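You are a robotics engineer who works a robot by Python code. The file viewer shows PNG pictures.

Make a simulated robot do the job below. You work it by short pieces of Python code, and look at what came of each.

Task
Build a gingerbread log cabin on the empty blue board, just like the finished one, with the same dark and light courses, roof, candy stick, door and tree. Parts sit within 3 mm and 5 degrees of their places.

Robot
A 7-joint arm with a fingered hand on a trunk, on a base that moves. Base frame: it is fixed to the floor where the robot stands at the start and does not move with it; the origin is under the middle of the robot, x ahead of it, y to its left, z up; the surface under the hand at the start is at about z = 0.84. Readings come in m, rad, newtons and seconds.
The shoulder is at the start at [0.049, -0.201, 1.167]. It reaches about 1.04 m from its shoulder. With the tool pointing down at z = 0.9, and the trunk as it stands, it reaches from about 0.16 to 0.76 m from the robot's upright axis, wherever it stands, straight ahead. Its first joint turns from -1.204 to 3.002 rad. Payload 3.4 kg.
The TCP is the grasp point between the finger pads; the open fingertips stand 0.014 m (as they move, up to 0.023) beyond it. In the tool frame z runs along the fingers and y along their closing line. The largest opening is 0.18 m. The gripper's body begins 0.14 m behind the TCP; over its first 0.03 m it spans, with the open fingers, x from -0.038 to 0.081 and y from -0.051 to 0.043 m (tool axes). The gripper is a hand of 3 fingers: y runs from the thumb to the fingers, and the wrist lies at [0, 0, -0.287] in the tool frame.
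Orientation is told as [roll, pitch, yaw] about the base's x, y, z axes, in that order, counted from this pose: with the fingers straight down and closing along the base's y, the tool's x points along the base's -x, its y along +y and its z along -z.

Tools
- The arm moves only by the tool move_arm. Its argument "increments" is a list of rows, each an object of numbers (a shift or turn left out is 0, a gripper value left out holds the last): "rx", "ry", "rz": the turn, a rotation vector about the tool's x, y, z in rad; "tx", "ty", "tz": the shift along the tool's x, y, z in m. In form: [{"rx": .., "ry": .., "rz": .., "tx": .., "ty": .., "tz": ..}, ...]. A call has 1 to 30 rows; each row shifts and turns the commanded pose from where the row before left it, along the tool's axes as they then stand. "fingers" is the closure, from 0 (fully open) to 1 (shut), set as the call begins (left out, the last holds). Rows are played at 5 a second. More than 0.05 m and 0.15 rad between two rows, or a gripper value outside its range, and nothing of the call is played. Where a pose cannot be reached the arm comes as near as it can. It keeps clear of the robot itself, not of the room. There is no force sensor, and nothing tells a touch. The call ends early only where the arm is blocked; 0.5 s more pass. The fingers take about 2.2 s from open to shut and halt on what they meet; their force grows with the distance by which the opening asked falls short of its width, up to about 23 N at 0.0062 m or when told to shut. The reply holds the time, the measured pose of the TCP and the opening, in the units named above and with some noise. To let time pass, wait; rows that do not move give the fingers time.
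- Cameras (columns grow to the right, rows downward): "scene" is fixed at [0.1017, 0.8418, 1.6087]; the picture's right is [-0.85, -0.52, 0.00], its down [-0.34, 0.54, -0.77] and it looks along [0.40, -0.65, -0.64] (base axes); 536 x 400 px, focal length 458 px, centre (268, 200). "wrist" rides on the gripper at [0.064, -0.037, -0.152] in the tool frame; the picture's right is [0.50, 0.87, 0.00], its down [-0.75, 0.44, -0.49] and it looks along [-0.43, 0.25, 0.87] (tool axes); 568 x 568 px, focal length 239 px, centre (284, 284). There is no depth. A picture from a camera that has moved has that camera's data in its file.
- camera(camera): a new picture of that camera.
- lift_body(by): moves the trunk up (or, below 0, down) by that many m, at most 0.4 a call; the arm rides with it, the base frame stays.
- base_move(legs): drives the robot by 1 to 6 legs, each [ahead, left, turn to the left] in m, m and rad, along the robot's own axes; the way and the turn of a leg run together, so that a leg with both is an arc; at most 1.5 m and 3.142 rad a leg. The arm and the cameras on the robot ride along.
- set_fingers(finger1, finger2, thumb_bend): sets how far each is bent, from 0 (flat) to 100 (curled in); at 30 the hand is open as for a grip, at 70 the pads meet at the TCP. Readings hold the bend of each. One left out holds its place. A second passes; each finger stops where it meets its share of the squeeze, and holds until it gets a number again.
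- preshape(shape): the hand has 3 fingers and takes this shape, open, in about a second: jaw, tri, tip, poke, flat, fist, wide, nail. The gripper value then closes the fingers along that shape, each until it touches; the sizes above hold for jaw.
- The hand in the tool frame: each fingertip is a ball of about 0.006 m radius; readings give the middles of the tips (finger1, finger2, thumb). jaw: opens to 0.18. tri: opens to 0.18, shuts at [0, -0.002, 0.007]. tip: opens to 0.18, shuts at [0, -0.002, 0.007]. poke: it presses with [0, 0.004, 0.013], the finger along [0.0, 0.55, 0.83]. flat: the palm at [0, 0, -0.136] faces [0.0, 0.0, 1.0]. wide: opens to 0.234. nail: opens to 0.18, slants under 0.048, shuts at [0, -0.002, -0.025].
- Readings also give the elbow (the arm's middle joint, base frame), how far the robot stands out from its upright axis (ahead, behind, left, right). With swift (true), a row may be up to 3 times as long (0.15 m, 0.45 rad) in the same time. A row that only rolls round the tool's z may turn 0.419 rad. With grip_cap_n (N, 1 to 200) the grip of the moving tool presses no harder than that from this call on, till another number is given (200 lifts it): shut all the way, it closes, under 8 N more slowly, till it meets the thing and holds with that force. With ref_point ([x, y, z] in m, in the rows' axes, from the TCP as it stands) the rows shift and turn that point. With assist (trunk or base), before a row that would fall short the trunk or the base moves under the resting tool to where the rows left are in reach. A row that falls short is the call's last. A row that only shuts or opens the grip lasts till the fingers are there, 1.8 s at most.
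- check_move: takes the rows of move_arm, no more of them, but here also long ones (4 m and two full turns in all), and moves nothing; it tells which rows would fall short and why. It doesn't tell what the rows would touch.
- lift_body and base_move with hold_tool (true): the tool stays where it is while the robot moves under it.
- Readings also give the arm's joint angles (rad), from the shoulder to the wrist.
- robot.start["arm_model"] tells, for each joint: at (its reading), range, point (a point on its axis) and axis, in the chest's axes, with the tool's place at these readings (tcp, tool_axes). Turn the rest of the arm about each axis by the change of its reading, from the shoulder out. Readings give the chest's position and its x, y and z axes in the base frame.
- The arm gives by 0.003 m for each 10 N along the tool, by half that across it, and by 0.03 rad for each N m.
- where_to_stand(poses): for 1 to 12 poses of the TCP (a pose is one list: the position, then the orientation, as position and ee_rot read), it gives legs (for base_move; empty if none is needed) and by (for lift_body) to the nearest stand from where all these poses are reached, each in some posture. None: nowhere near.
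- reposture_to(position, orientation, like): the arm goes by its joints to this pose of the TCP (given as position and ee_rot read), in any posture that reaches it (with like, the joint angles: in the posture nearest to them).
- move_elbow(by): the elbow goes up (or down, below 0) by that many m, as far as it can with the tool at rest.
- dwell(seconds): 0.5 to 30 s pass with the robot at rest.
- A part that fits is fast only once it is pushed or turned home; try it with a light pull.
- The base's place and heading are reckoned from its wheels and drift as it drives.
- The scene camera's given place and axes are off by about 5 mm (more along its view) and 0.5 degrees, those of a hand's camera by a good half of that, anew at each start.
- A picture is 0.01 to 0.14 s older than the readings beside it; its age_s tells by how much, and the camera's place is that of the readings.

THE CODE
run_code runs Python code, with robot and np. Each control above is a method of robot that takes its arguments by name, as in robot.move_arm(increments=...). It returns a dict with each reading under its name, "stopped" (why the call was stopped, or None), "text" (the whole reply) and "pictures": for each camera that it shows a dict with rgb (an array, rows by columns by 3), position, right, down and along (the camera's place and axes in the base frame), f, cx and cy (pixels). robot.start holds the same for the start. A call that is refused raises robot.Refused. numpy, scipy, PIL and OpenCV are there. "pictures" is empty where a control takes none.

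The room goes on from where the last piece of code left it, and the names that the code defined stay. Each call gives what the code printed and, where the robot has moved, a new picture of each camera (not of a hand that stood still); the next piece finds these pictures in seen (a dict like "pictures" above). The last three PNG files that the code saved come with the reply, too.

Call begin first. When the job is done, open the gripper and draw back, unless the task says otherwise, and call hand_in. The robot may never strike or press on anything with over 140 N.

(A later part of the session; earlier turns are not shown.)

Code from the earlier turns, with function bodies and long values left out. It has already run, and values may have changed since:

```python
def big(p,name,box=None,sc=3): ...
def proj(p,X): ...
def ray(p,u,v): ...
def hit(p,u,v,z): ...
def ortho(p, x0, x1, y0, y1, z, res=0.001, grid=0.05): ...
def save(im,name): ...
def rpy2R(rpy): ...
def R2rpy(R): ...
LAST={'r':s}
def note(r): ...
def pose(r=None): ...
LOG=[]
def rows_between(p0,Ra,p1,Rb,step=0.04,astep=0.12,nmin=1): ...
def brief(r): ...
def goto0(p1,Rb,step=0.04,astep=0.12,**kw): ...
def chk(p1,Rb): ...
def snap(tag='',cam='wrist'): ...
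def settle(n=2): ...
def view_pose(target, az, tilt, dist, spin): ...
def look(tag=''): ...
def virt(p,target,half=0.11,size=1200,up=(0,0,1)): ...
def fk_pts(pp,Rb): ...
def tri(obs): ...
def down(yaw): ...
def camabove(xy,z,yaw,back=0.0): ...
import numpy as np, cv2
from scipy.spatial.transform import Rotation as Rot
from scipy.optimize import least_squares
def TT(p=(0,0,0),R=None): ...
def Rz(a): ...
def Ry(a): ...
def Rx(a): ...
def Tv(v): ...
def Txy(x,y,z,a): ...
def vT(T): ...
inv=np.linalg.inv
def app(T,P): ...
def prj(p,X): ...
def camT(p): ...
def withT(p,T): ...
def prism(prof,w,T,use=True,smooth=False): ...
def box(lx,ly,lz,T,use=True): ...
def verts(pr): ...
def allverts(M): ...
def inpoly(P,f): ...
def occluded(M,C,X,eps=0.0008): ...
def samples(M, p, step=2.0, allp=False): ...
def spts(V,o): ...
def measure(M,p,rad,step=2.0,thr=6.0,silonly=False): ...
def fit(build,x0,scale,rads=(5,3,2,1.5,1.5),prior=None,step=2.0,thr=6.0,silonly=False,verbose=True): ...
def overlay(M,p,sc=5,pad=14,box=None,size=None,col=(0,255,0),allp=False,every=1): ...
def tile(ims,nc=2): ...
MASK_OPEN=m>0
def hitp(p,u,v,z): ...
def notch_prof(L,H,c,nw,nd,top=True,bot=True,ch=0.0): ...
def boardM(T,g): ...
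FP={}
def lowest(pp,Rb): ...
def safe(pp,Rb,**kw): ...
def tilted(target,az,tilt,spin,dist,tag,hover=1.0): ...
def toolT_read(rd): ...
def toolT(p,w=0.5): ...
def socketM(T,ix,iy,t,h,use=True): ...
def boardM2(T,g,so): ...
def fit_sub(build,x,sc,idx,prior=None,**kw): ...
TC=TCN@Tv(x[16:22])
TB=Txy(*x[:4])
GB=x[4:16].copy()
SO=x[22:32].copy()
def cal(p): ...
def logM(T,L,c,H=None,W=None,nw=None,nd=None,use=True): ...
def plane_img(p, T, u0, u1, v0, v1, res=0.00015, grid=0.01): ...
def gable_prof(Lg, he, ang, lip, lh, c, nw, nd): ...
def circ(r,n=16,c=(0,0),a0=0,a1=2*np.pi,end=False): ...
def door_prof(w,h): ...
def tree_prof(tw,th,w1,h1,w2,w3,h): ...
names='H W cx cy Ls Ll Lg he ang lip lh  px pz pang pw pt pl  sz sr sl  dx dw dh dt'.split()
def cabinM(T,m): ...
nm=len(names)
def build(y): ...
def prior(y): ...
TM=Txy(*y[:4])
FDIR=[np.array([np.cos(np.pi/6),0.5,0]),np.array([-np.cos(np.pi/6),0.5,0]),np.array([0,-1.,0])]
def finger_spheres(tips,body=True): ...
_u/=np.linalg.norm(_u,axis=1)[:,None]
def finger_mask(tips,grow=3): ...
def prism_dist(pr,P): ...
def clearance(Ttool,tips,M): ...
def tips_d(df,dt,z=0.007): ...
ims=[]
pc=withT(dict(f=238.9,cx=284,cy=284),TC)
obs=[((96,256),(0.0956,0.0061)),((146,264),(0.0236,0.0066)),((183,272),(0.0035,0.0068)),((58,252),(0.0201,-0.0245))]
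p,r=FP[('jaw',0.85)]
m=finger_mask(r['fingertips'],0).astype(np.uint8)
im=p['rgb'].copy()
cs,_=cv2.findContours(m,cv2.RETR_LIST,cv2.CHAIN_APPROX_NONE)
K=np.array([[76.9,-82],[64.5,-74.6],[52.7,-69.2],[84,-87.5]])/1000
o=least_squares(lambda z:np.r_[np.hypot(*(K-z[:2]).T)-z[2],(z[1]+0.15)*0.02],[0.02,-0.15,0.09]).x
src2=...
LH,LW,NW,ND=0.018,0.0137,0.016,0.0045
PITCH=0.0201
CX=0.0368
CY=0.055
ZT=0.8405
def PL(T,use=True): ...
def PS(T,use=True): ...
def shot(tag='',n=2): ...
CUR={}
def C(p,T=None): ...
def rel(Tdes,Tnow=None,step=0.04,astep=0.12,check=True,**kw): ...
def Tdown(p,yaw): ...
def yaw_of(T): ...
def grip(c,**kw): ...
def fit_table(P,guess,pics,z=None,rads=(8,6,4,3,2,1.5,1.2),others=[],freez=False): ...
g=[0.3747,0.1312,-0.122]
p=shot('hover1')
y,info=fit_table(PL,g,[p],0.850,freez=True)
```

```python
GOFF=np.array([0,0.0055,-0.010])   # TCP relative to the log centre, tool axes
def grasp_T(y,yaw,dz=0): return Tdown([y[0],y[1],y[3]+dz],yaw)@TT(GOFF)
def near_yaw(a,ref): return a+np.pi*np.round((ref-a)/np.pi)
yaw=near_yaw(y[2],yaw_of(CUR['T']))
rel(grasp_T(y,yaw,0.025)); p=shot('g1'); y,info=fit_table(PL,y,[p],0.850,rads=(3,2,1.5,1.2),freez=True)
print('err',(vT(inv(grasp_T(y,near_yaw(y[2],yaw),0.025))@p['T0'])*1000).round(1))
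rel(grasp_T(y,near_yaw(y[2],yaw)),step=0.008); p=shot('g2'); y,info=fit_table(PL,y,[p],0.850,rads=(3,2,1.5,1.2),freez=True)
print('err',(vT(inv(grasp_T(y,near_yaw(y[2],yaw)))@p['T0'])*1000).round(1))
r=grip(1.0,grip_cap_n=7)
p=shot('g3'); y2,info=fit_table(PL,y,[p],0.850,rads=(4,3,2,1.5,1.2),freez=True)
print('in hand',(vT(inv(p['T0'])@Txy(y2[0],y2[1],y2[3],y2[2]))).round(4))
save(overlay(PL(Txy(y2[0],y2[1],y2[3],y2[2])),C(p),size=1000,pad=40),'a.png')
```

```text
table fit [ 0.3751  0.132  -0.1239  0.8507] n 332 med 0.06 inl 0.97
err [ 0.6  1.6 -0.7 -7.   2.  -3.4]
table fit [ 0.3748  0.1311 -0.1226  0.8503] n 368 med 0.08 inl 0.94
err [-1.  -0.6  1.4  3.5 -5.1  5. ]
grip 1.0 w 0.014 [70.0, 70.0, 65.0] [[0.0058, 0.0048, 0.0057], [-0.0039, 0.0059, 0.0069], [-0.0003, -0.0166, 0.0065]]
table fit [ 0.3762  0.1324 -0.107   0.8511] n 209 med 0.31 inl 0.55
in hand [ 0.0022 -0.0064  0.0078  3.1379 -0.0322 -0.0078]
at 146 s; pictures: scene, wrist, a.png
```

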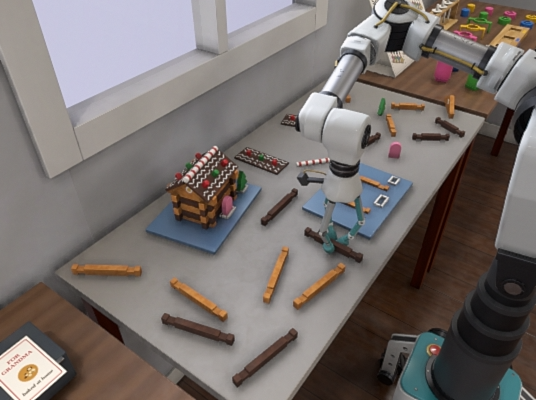

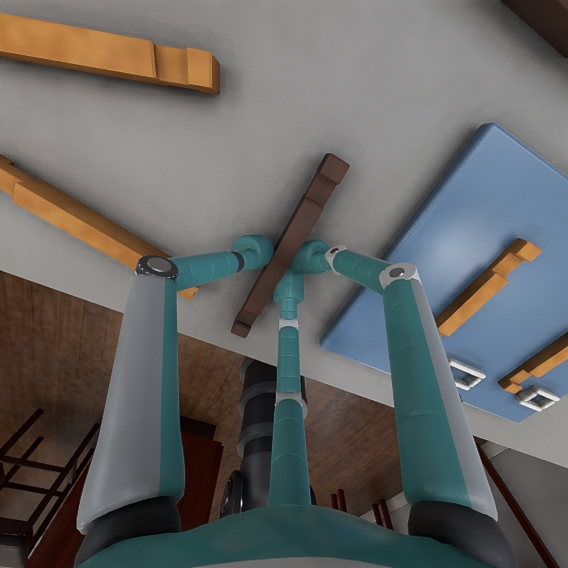

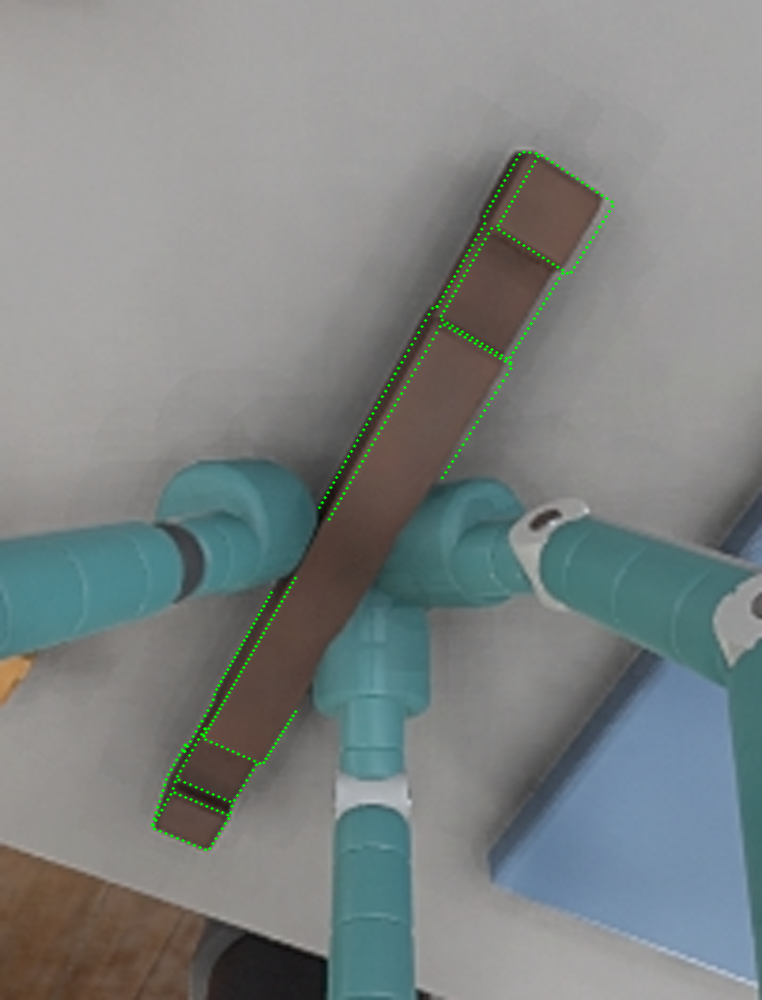

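```python
def fit_hand(P,G,pics,rads=(4,3,2,1.5,1.2,1.2),pr=(3e-3,3e-3,2e-3,0.15,0.1,0.1),silfirst=True):
    # G: part pose in the tool frame
    cams=[withT(p,TC) for p in pics]
    def b(v): M=P(G@Tv(v)); return [(M,c) for c in cams]
    v=np.zeros(6); scl=[1e-3]*3+[2e-2,1e-2,1e-2]
    if silfirst and len(rads)>4: v,info=fit(b,v,scl,rads=rads[:-3],prior=lambda v:v/np.array(pr),silonly=True,verbose=False,step=1.5)
    v,info=fit(b,v,scl,rads=rads[-3:] if silfirst and len(rads)>4 else rads,prior=lambda v:v/np.array(pr),verbose=False,step=1.5)
    G2=G@Tv(v); F=Rx(np.pi).T@G2[:3,:3]
    print('in hand mm',(G2[:3,3]*1000).round(2),'deg',np.degrees(Rot.from_matrix(F).as_euler('xyz')).round(2),'n',info['n'],'med %.2f inl %.2f'%(info['med'],info['inl']),'sd',(info['sd']*1000).round(2))
    return G2,info
G0=inv(p['T0'])@Txy(y2[0],y2[1],y2[3],y2[2])
best=None
for a in(-0.2,0,0.2):
    G,info=fit_hand(PL,G0@TT(R=Rx(a)),[p])
    if best is None or info['inl']>best[1]['inl']: best=(G,info)
G=best[0]
save(overlay(PL(G),withT(p,TC),size=1000,pad=40),'a.png')
big(robot.camera(camera='scene')['pictures']['scene'],'b.png',(290,190,390,280),9)
```

```text
in hand mm [ 2.18 -6.76  8.3 ] deg [-1.27  0.24  1.71] n 444 med 0.07 inl 0.93 sd [0.1  0.05 0.5  6.13 7.97 1.08]
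in hand mm [ 2.22 -6.74  8.44] deg [-1.22  0.4   1.68] n 444 med 0.08 inl 0.95 sd [0.1  0.1  0.5  6.16 8.17 1.65]
in hand mm [ 2.22 -6.74  8.45] deg [-1.2   0.41  1.68] n 444 med 0.08 inl 0.95 sd [0.1  0.19 0.48 6.16 8.02 2.36]
at 146 s; pictures: a.png, b.png
```

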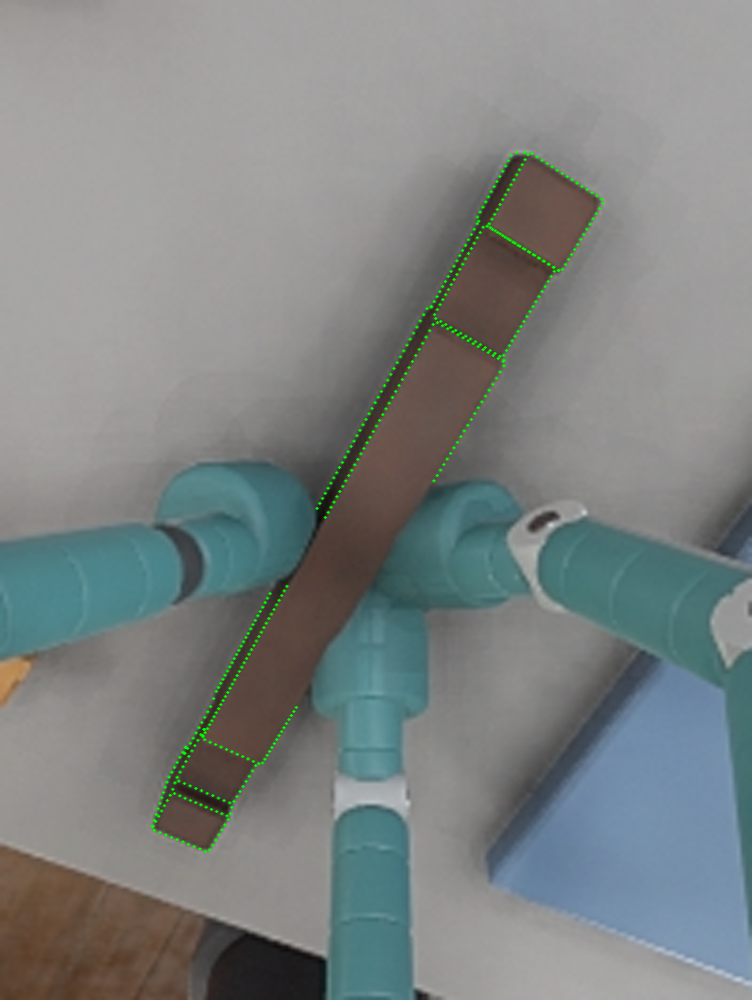

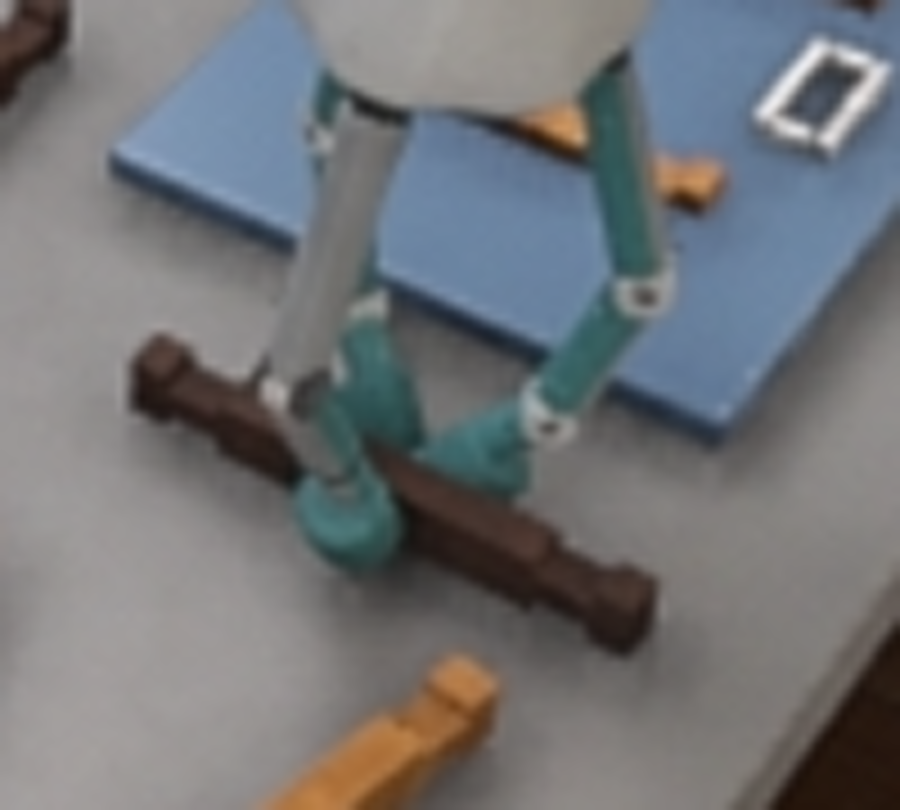

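```python
rel(TT([0,0,0.02])@CUR['T'],step=0.007); p=shot('l1'); G,info=fit_hand(PL,G,[p]); print(LAST['r']['fingertips'])
rel(TT([0,0,0.05])@CUR['T'],step=0.02); p=shot('l2'); G,info=fit_hand(PL,G,[p]); print(LAST['r']['fingertips'])
note(robot.dwell(seconds=5)); p=shot('l3'); G,info=fit_hand(PL,G,[p]); print(LAST['r']['fingertips'])
save(overlay(PL(G),withT(p,TC),size=900,pad=40),'a.png')
```

```text
in hand mm [ 2.38 -7.42  8.33] deg [-2.32  1.06  3.04] n 437 med 0.08 inl 0.88 sd [0.1  0.08 0.49 6.14 8.22 1.47]
[[0.0067, 0.0029, 0.0058], [-0.0042, 0.0041, 0.0069], [0.0002, -0.0177, 0.0072]]
in hand mm [ 2.47 -7.35  8.76] deg [-2.36  1.77  2.96] n 437 med 0.10 inl 0.89 sd [0.1  0.08 0.52 6.33 9.37 1.54]
[[0.0067, 0.0029, 0.0058], [-0.004, 0.0042, 0.0059], [0.0002, -0.0177, 0.0072]]
in hand mm [ 2.63 -7.19  8.94] deg [-1.62  2.07  3.56] n 434 med 0.12 inl 0.91 sd [0.1  0.08 0.53 6.48 9.36 1.56]
[[0.0071, 0.0035, 0.0061], [-0.0044, 0.0034, 0.0075], [0.0002, -0.0177, 0.0072]]
at 155 s; pictures: scene, wrist, a.png
```

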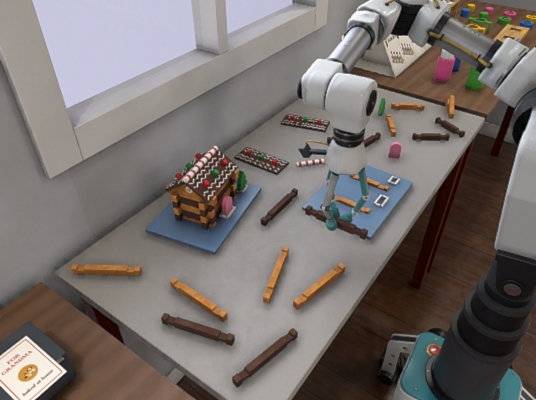

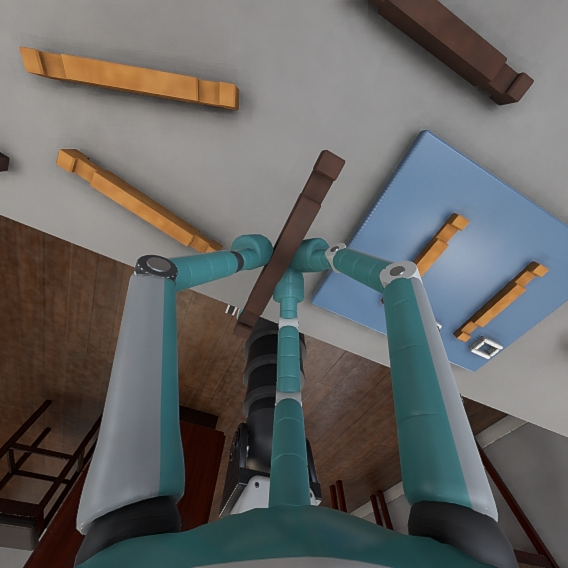

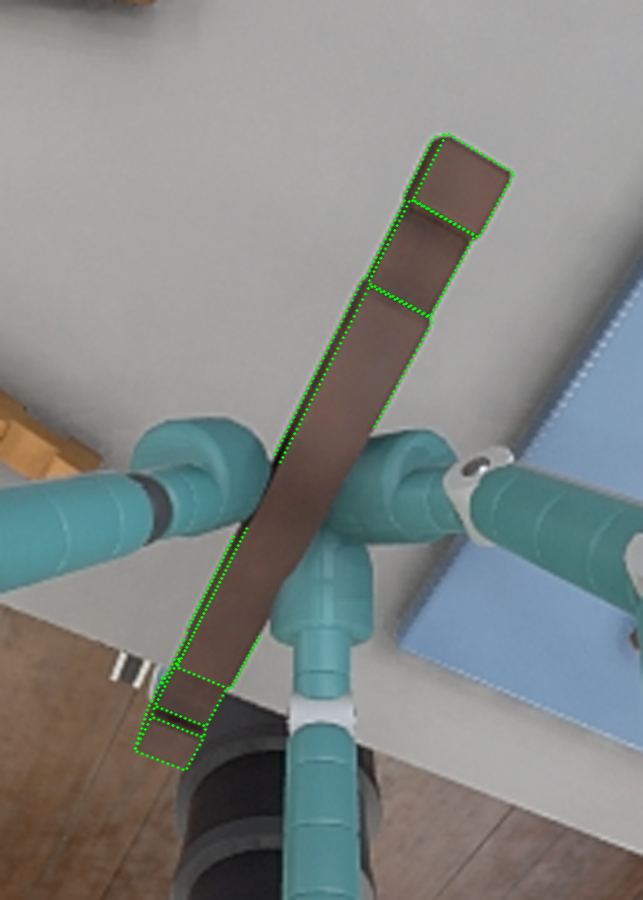

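```python
PLACED=[]   # (name, P, T in the board frame)
def base_struct(T): return boardM2(T,GB,SO)[1:]
def struct(T=None):
    T=TB if T is None else T
    M=base_struct(T)
    for n,P,Tp in PLACED: M+=P(T@Tp)
    return M
PRT=np.array([6e-4]*3+[1.3e-3]*3)
def fit_both(p,P=None,G=None,rads=(3,2.5,2,1.5,1.2,1.2),pr=(1.5e-3,1.5e-3,1e-3,0.06,0.04,0.04),prt=None,verbose=True):
    S=struct(); prt=PRT if prt is None else prt
    def b(v):
        T=p['T0']@Tv(v[:6]); return [(S+(P(T@G@Tv(v[6:])) if P else []),C(p,T))]
    n=12 if P else 6; w=np.r_[prt,pr][:n]; scl=np.array([1e-3]*3+[4e-3]*3+[1e-3]*3+[2e-2,1e-2,1e-2])[:n]
    v=np.zeros(n)
    if len(rads)>4: v,info=fit(b,v,scl,rads=rads[:-4],prior=lambda v:v/w,silonly=True,verbose=False,step=1.5)
    v,info=fit(b,v,scl,rads=rads[-4:],prior=lambda v:v/w,verbose=False,step=1.5)
    T=p['T0']@Tv(v[:6]); p['tool']=T; CUR['T']=T; G2=G@Tv(v[6:]) if P else None
    m=info['ms'][0]; k=m['o'][:,4]; e=abs(info['e']); held=k>=len(S)
    if verbose: print(' corr',(v[:6]*1000).round(1),'struct n%d med %.2f in %.2f'%((~held).sum(),np.median(e[~held]),(e[~held]<.7).mean()),('held n%d med %.2f in %.2f'%(held.sum(),np.median(e[held]),(e[held]<.7).mean()) if P else ''))
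    CUR['M']=b(v)[0]
    return T,G2
def perr(Tpart,Tgoal):
    E=inv(Tgoal)@Tpart; return E[:3,3]*1000,np.degrees(Rot.from_matrix(E[:3,:3]).as_euler('xyz'))
def show(name='a.png',size=1100): save(overlay(*CUR['M'],size=size,pad=25),name)
def slot(kind,sg,k):
    if kind=='L': return TT([sg*CX,0,0.0095+k*PITCH],Rz(np.pi/2))
    return TT([0,sg*CY,0.0095+(k+.5)*PITCH])
def goal_for(Ts,G,yaw_ref):
    # choose the 180 degree twin that keeps the hand near yaw_ref
    c=[TB@Ts,TB@Ts@TT(R=Rz(np.pi))]
    return min(c,key=lambda T:abs((yaw_of(T@inv(G))-yaw_ref+np.pi)%(2*np.pi)-np.pi))
def up(T,dz): return TT([0,0,dz])@T
def meas(P,G,goal,tag='m',**kw):
    p=shot(tag); T,G=fit_both(p,P,G,**kw); t,a=perr(T@G,goal)
    print(tag,'part-goal mm',t.round(2),'deg',a.round(2),'| hand',(G[:3,3]*1000).round(1),np.degrees(Rot.from_matrix(Rx(np.pi).T@G[:3,:3]).as_euler('xyz')).round(1))
    return G,t,a
goal=goal_for(slot('L',1,0),G,np.pi/2)
rel(up(goal,0.07)@inv(G)); G,t,a=meas(PL,G,goal)
rel(up(goal,0.03)@inv(G),step=0.015); G,t,a=meas(PL,G,goal)
rel(up(goal,0.014)@inv(G),step=0.008); G,t,a=meas(PL,G,goal)
print(clearance(goal@inv(G),LAST['r']['fingertips'],struct()+boardM(TB,GB)[:1]))
show()
```

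```text
corr [-0.1  0.2 -0.4 -0.2 -0.1  0.5] struct n501 med 0.12 in 0.95 held n442 med 0.10 in 0.90
m part-goal mm [-2.53  0.22 67.81] deg [-0.31  0.66 -1.  ] | hand [ 2.3 -7.3  9.6] [-2.4  2.8  2.2]
 corr [-0.3 -0.5  0.4  0.5 -0.2 -0.1] struct n659 med 0.13 in 0.97 held n440 med 0.12 in 0.90
m part-goal mm [ 0.49  0.78 31.33] deg [ 0.17  0.43 -0.2 ] | hand [ 2.3 -7.3  9.8] [-2.2  2.9  2.2]
 corr [-0.8 -0.4 -0.1  0.3 -0.4  0.4] struct n740 med 0.15 in 0.95 held n442 med 0.10 in 0.90
m part-goal mm [-0.29 -0.34 13.68] deg [-0.25  0.22 -0.19] | hand [ 2.3 -7.3  9.9] [-2.1  3.   2.2]
(np.float64(2.2), 10, 1, 27)
at 162 s; pictures: scene, wrist, a.png
```

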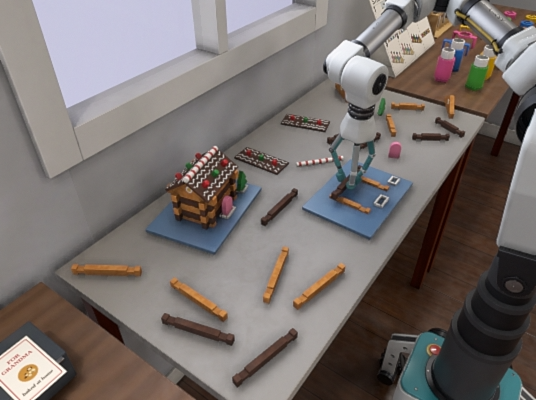

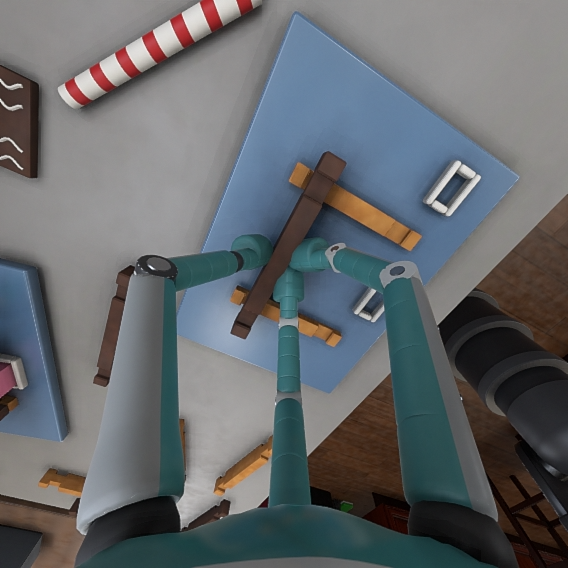

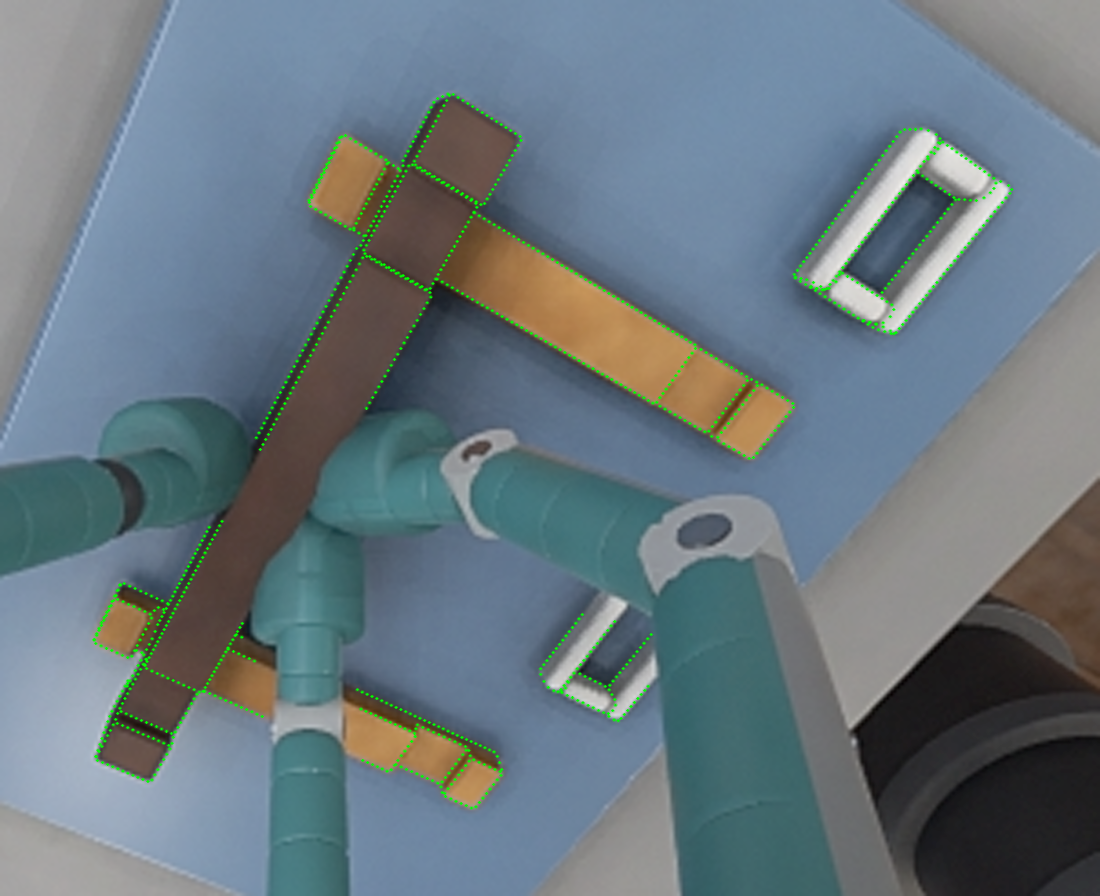

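```python
rel(up(goal,0.007)@inv(G),step=0.003); G,t,a=meas(PL,G,goal)
if np.abs(t[:2]).max()<1.0:
    rel(up(goal,0.003)@inv(G),step=0.002); G,t,a=meas(PL,G,goal)
    rel(up(goal,0.0)@inv(G),step=0.002); G,t,a=meas(PL,G,goal)
show(); print(LAST['r']['fingertips'],LAST['r']['bend'])
```

```text
corr [ 0.1 -0.9 -0.3  0.3 -0.   0.2] struct n759 med 0.15 in 0.93 held n436 med 0.10 in 0.91
m part-goal mm [-0.09 -0.17  7.19] deg [ 0.2  -0.16 -0.75] | hand [ 2.1 -7.2  9.9] [-1.9  2.9  1.6]
 corr [-0.3  0.1  0.3  0.2  0.2  0.3] struct n786 med 0.16 in 0.93 held n438 med 0.11 in 0.87
m part-goal mm [ 0.1  -0.06  3.24] deg [ 0.05 -0.18  0.15] | hand [ 2.1 -7.2  9.8] [-1.9  2.8  1.6]
 corr [ 0.2 -0.3  0.6  0.2  0.3  0.3] struct n816 med 0.17 in 0.91 held n422 med 0.09 in 0.91
m part-goal mm [0.13 0.5  0.53] deg [0.06 0.07 0.13] | hand [ 2.1 -7.1  9.8] [-2.   3.   1.6]
[[0.0066, 0.0042, 0.007], [-0.0042, 0.0037, 0.0071], [0.0002, -0.0177, 0.0072]] [69.0, 70.0, 65.0]
at 166 s; pictures: scene, wrist, a.png
```

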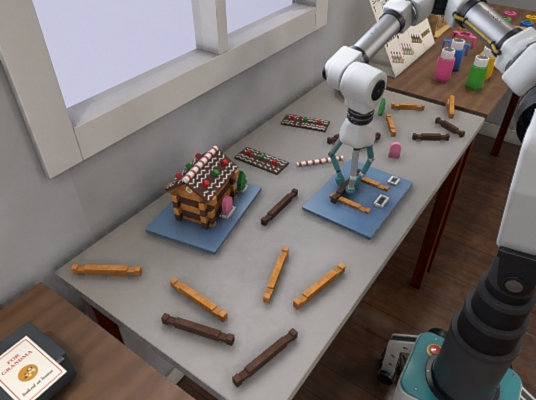

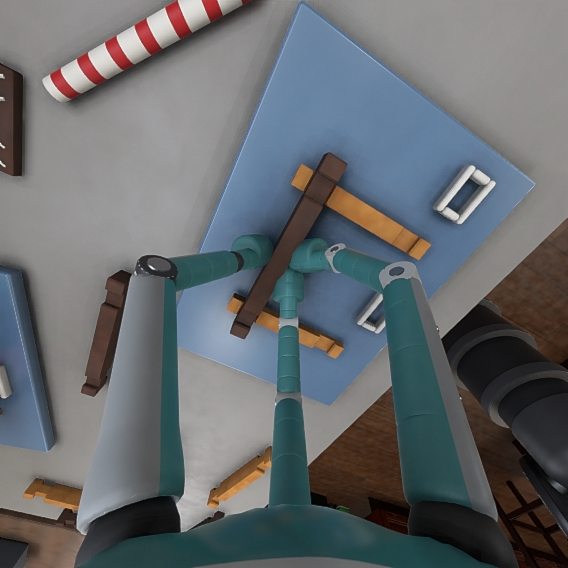

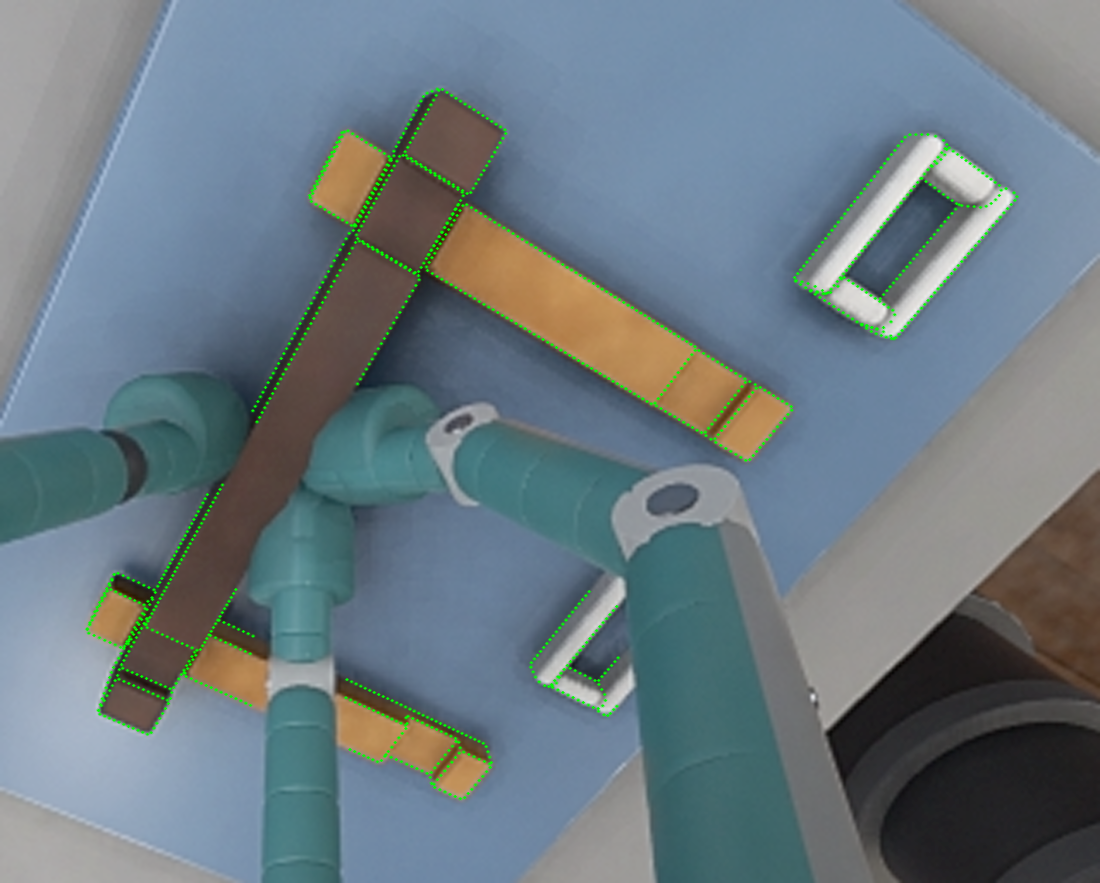

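```python
def setf(f1,f2,th):
    r=note(robot.set_fingers(finger1=f1,finger2=f2,thumb_bend=th)); print('setf',r['bend'],(np.array(r['fingertips'])*1000).round(1).tolist(),'w',r['width'],r['stopped']); return r
setf(64,64,62); G2,t,a=meas(PL,G,goal,'released'); print(LAST['r']['fingertips'])
Tp=CUR['T']@G2
print(clearance(CUR['T'],LAST['r']['fingertips'],PL(Tp)))
show()
```

```text
setf [64.0, 64.0, 62.0] [[18.2, 10.0, 7.0], [-16.5, 10.3, 6.8], [0.5, -25.4, 7.4]] w 0.0235 None
 corr [ 0.2 -0.3  0.6  0.3  0.3  0.4] struct n863 med 0.18 in 0.91 held n491 med 0.09 in 0.91
released part-goal mm [0.38 0.68 0.53] deg [ 0.08  0.03 -0.03] | hand [ 2.4 -7.2  9.6] [-2.   3.   1.5]
[[0.0168, 0.0101, 0.0078], [-0.0165, 0.0103, 0.0068], [0.0005, -0.0254, 0.0074]]
(np.float64(2.5), 0, 1, 27)
at 168 s; pictures: scene, wrist, a.png
```

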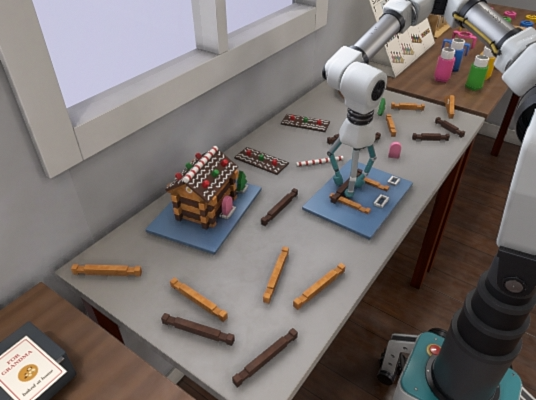

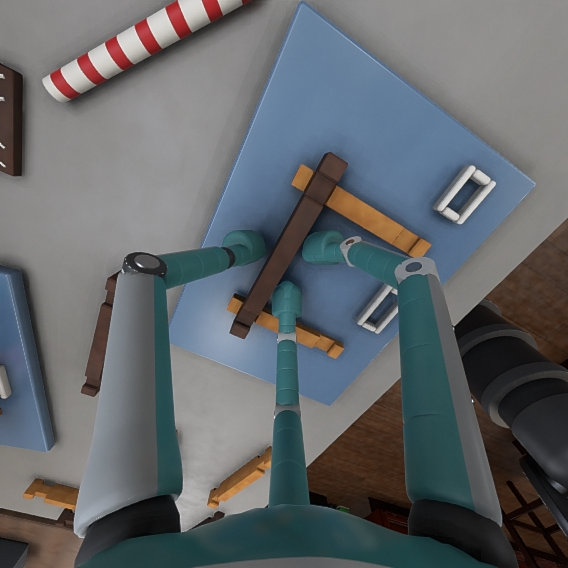

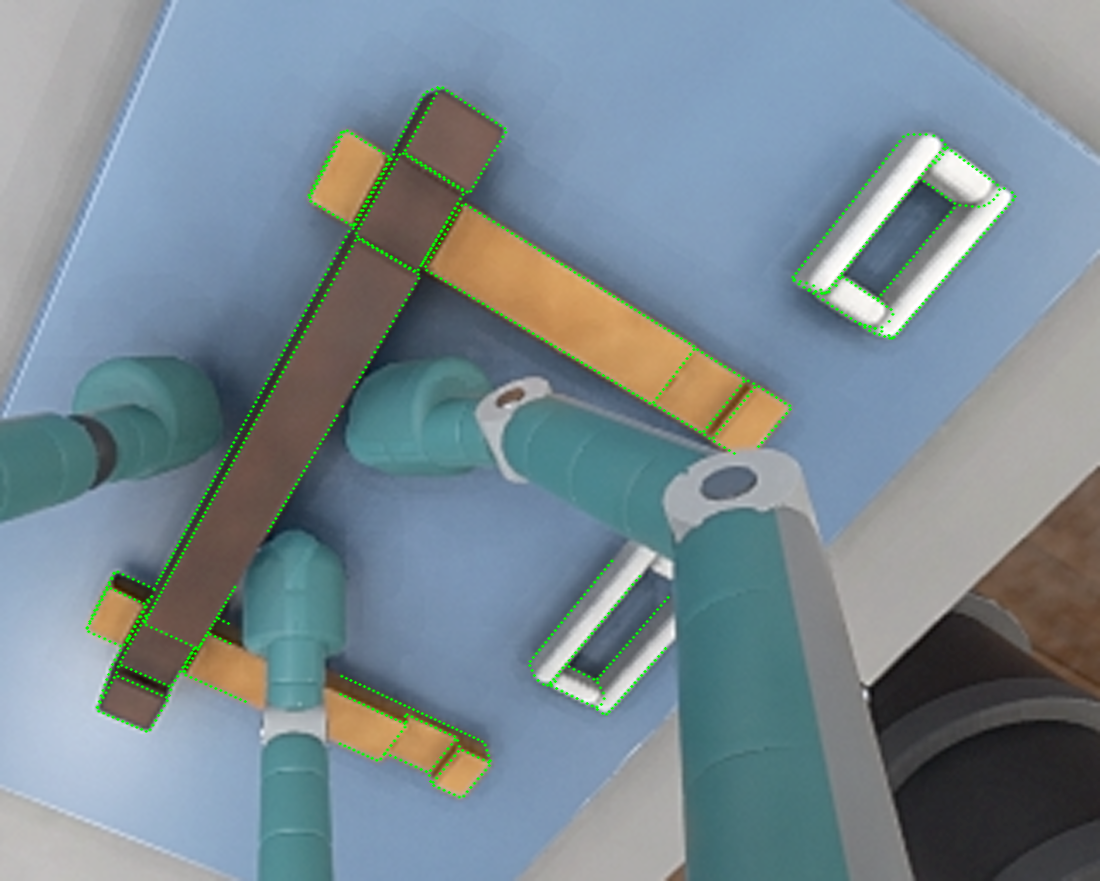

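```python
def slot(kind,sg,k):
    if kind=='L': return TT([sg*CX,0,0.010+k*PITCH],Rz(np.pi/2))
    return TT([0,sg*CY,0.010+(k+.5)*PITCH])
def record(name,P,Tp,Ts,pics,pr=(2e-3,2e-3,1e-3,0.02,0.01,0.02)):
    S=struct(); n=len(pics)
    def b(v):
        M=S+P(Tp@Tv(v[:6])); return [(M,C(p,p['T0']@Tv(v[6+6*i:12+6*i]))) for i,p in enumerate(pics)]
    w=np.r_[pr,np.tile(PRT,n)]; scl=np.r_[[1e-3]*3+[1e-2]*3,np.tile([1e-3]*3+[4e-3]*3,n)]
    v,info=fit(b,np.zeros(6+6*n),scl,rads=(3,2.5,2,1.5,1.2,1.2),prior=lambda v:v/w,verbose=False,step=1.5)
    T=Tp@Tv(v[:6]); 
    if (inv(TB@Ts)@T)[0,0]<0: T=T@TT(R=Rz(np.pi))
    t,a=perr(T,TB@Ts); print('RECORD',name,'mm',t.round(2),'deg',a.round(2),'med %.2f inl %.2f'%(info['med'],info['inl']))
    PLACED.append((name,P,inv(TB)@T)); CUR['M']=b(v)[-1]; CUR['T']=pics[-1]['T0']@Tv(v[-6:]) if pics[-1] is CUR['p'] else CUR['T']
p1=CUR['p']
rel(up(CUR['T'],0.03),step=0.01); rel(up(CUR['T'],0.04)); p2=shot('after')
record('L0back',PL,Tp,slot('L',1,0),[p1,p2])
for p in LOG:
    if 'T0' not in p: p['T0']=p.get('tool',toolT(p)); p['mask']=MASK_OPEN
def seg(p,a,b,z=0.8595):
    A=hit(C(p),*a,z);B=hit(C(p),*b,z); return [(A[0]+B[0])/2,(A[1]+B[1])/2,np.arctan2(B[1]-A[1],B[0]-A[0])]
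LOOSE={}
def addl(name,P,g,vs):
    print(name,end=' '); y,info=fit_table(P,g,[LOG[i] for i in vs],0.8502,rads=(5,4,3,2,1.5,1.2)); LOOSE[name]=(P,y)
d=lambda u,v:(u/2.5,v/2.5); h=lambda u,v:(u/2,v/2)
addl('DL2',PL,seg(LOG[1],d(470,410),d(618,655)),[1,0,17])
addl('LL1',PL,seg(LOG[1],d(797,645),d(937,793)),[1,17])
addl('LL2',PL,seg(LOG[1],d(1000,502),d(1012,735)),[1,17])
addl('DS1',PS,seg(LOG[10],h(85,102),h(322,222)),[10,7,8])
addl('DS2',PS,seg(LOG[10],h(175,310),h(372,358)),[10,7,8])
addl('LS1',PS,seg(LOG[10],h(425,420),h(570,335)),[10,8,9])
addl('LS2',PS,seg(LOG[10],h(705,297),h(752,462)),[10,8,9])
addl('DS3',PS,seg(LOG[10],h(465,500),h(540,612)),[10,11,9])
addl('DS4',PS,seg(LOG[10],h(653,540),h(588,645)),[10,11,8])
def looseM(skip=None):
    M=[]
    for n,(P,y) in LOOSE.items():
        if n!=skip: M+=P(Txy(y[0],y[1],y[3],y[2]))
    return M
save(tile([overlay(looseM(),C(LOG[i]),size=750) for i in(1,10,11)]),'a.png')
```

```text
RECORD L0back mm [-0.41 -0.65 -0.  ] deg [-0.24 -0.12 -0.04] med 0.14 inl 0.89
DL2 table fit [0.5487 0.0807 1.5154 0.8502] n 552 med 0.22 inl 0.95
LL1 table fit [0.4406 0.2748 1.828  0.8502] n 304 med 0.13 inl 0.97
LL2 table fit [0.3461 0.2545 1.3159 0.8502] n 337 med 0.14 inl 0.98
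DS1 table fit [ 0.5571 -0.3075 -2.0356  0.8501] n 565 med 0.38 inl 0.87
DS2 table fit [ 0.4774 -0.3186 -1.8299  0.8501] n 484 med 0.31 inl 0.91
LS1 table fit [ 0.4534 -0.4488 -1.053   0.8501] n 462 med 0.27 inl 0.93
LS2 table fit [ 0.4497 -0.5971 -2.6935  0.8502] n 437 med 0.22 inl 0.87
DS3 table fit [ 0.3246 -0.4461 -2.6294  0.8501] n 405 med 0.23 inl 0.89
DS4 table fit [ 0.2914 -0.5357  2.6775  0.8502] n 378 med 0.13 inl 0.93
at 171 s; pictures: scene, wrist, a.png
```

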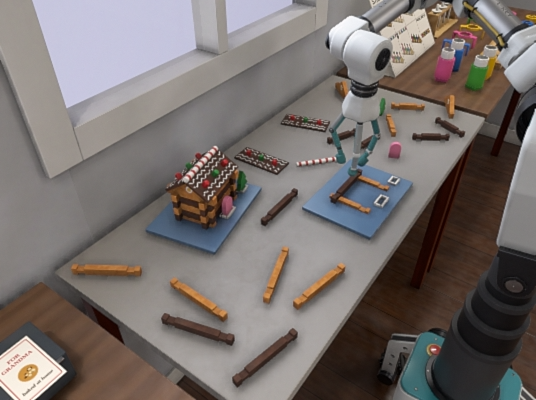

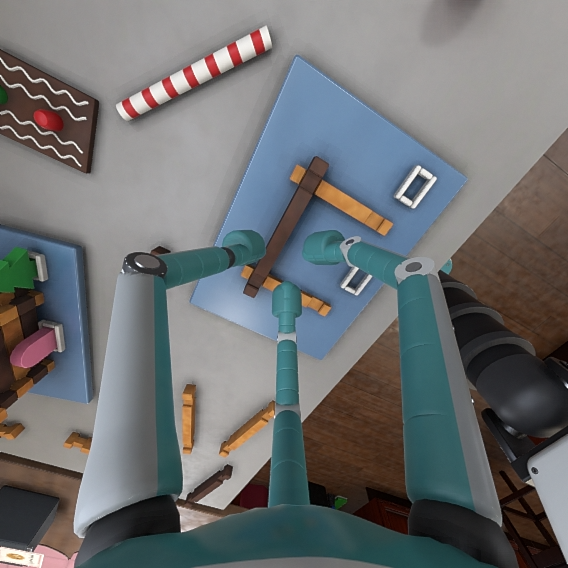

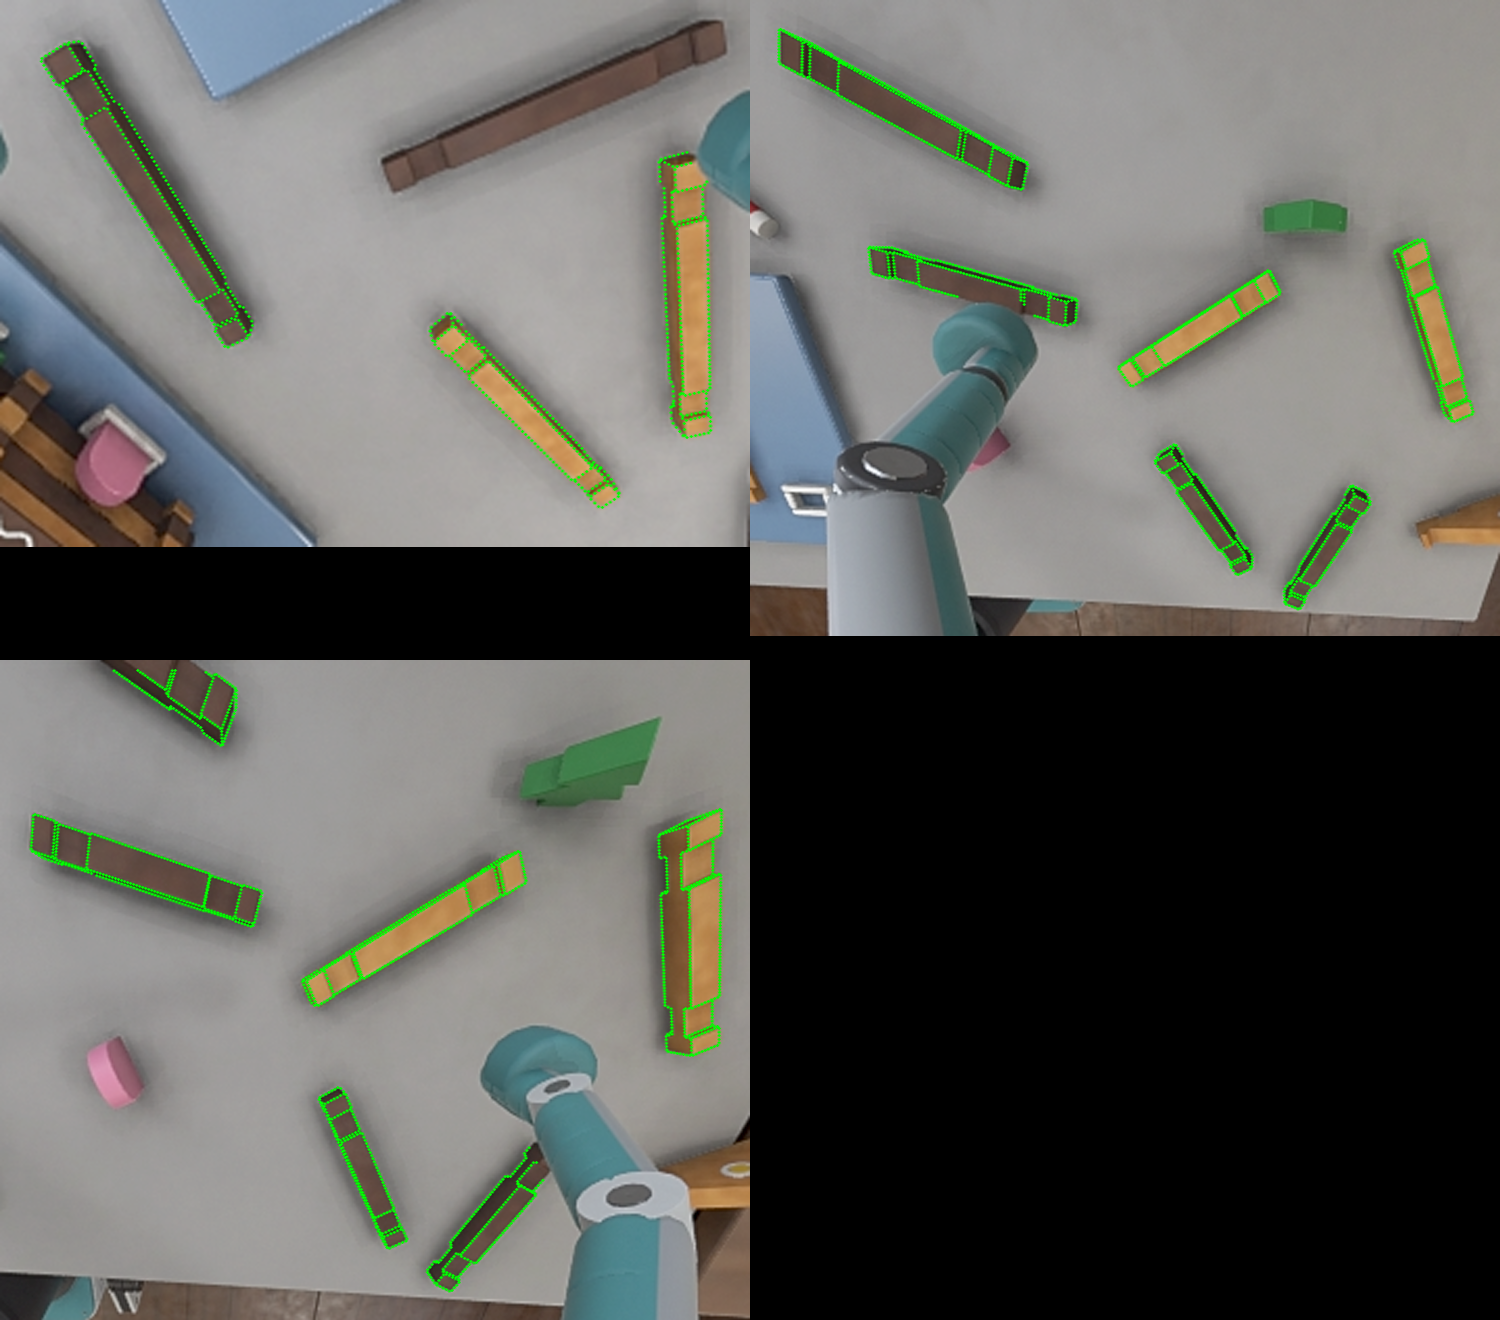

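```python
Tt=TM@TT([SO[4]-0.0055,SO[5],0])@TT(R=Rz(-np.pi/2))
ims=[plane_img(C(LOG[i]),Tt,-0.04,0.04,-0.005,0.08,0.00012) for i in(1,3)]
save(tile(ims),'a.png')
print(seg(LOG[9],h(520,250),h(712,12),0.858),seg(LOG[10],h(716,578),h(882,525),0.858))
g1=seg(LOG[9],h(520,250),h(712,12),0.858); g2=seg(LOG[10],h(716,578),h(882,525),0.858)
ims=[plane_img(C(LOG[i]),Txy(g[0],g[1],ZT,g[2])@TT([0,o,0]),-0.075,0.075,-0.008,0.06,0.00012) for i,g,o in[(9,g2,0.007),(10,g2,0.007),(20,g1,0.007)]]
save(tile(ims,1),'b.png')
```

```text
[np.float64(0.6830671685870878), np.float64(-0.5777365110698404), np.float64(-0.7841166595606892)] [np.float64(0.3327092714544011), np.float64(-0.6644101365835147), np.float64(-1.194582728045892)]
at 171 s; pictures: a.png, b.png
```

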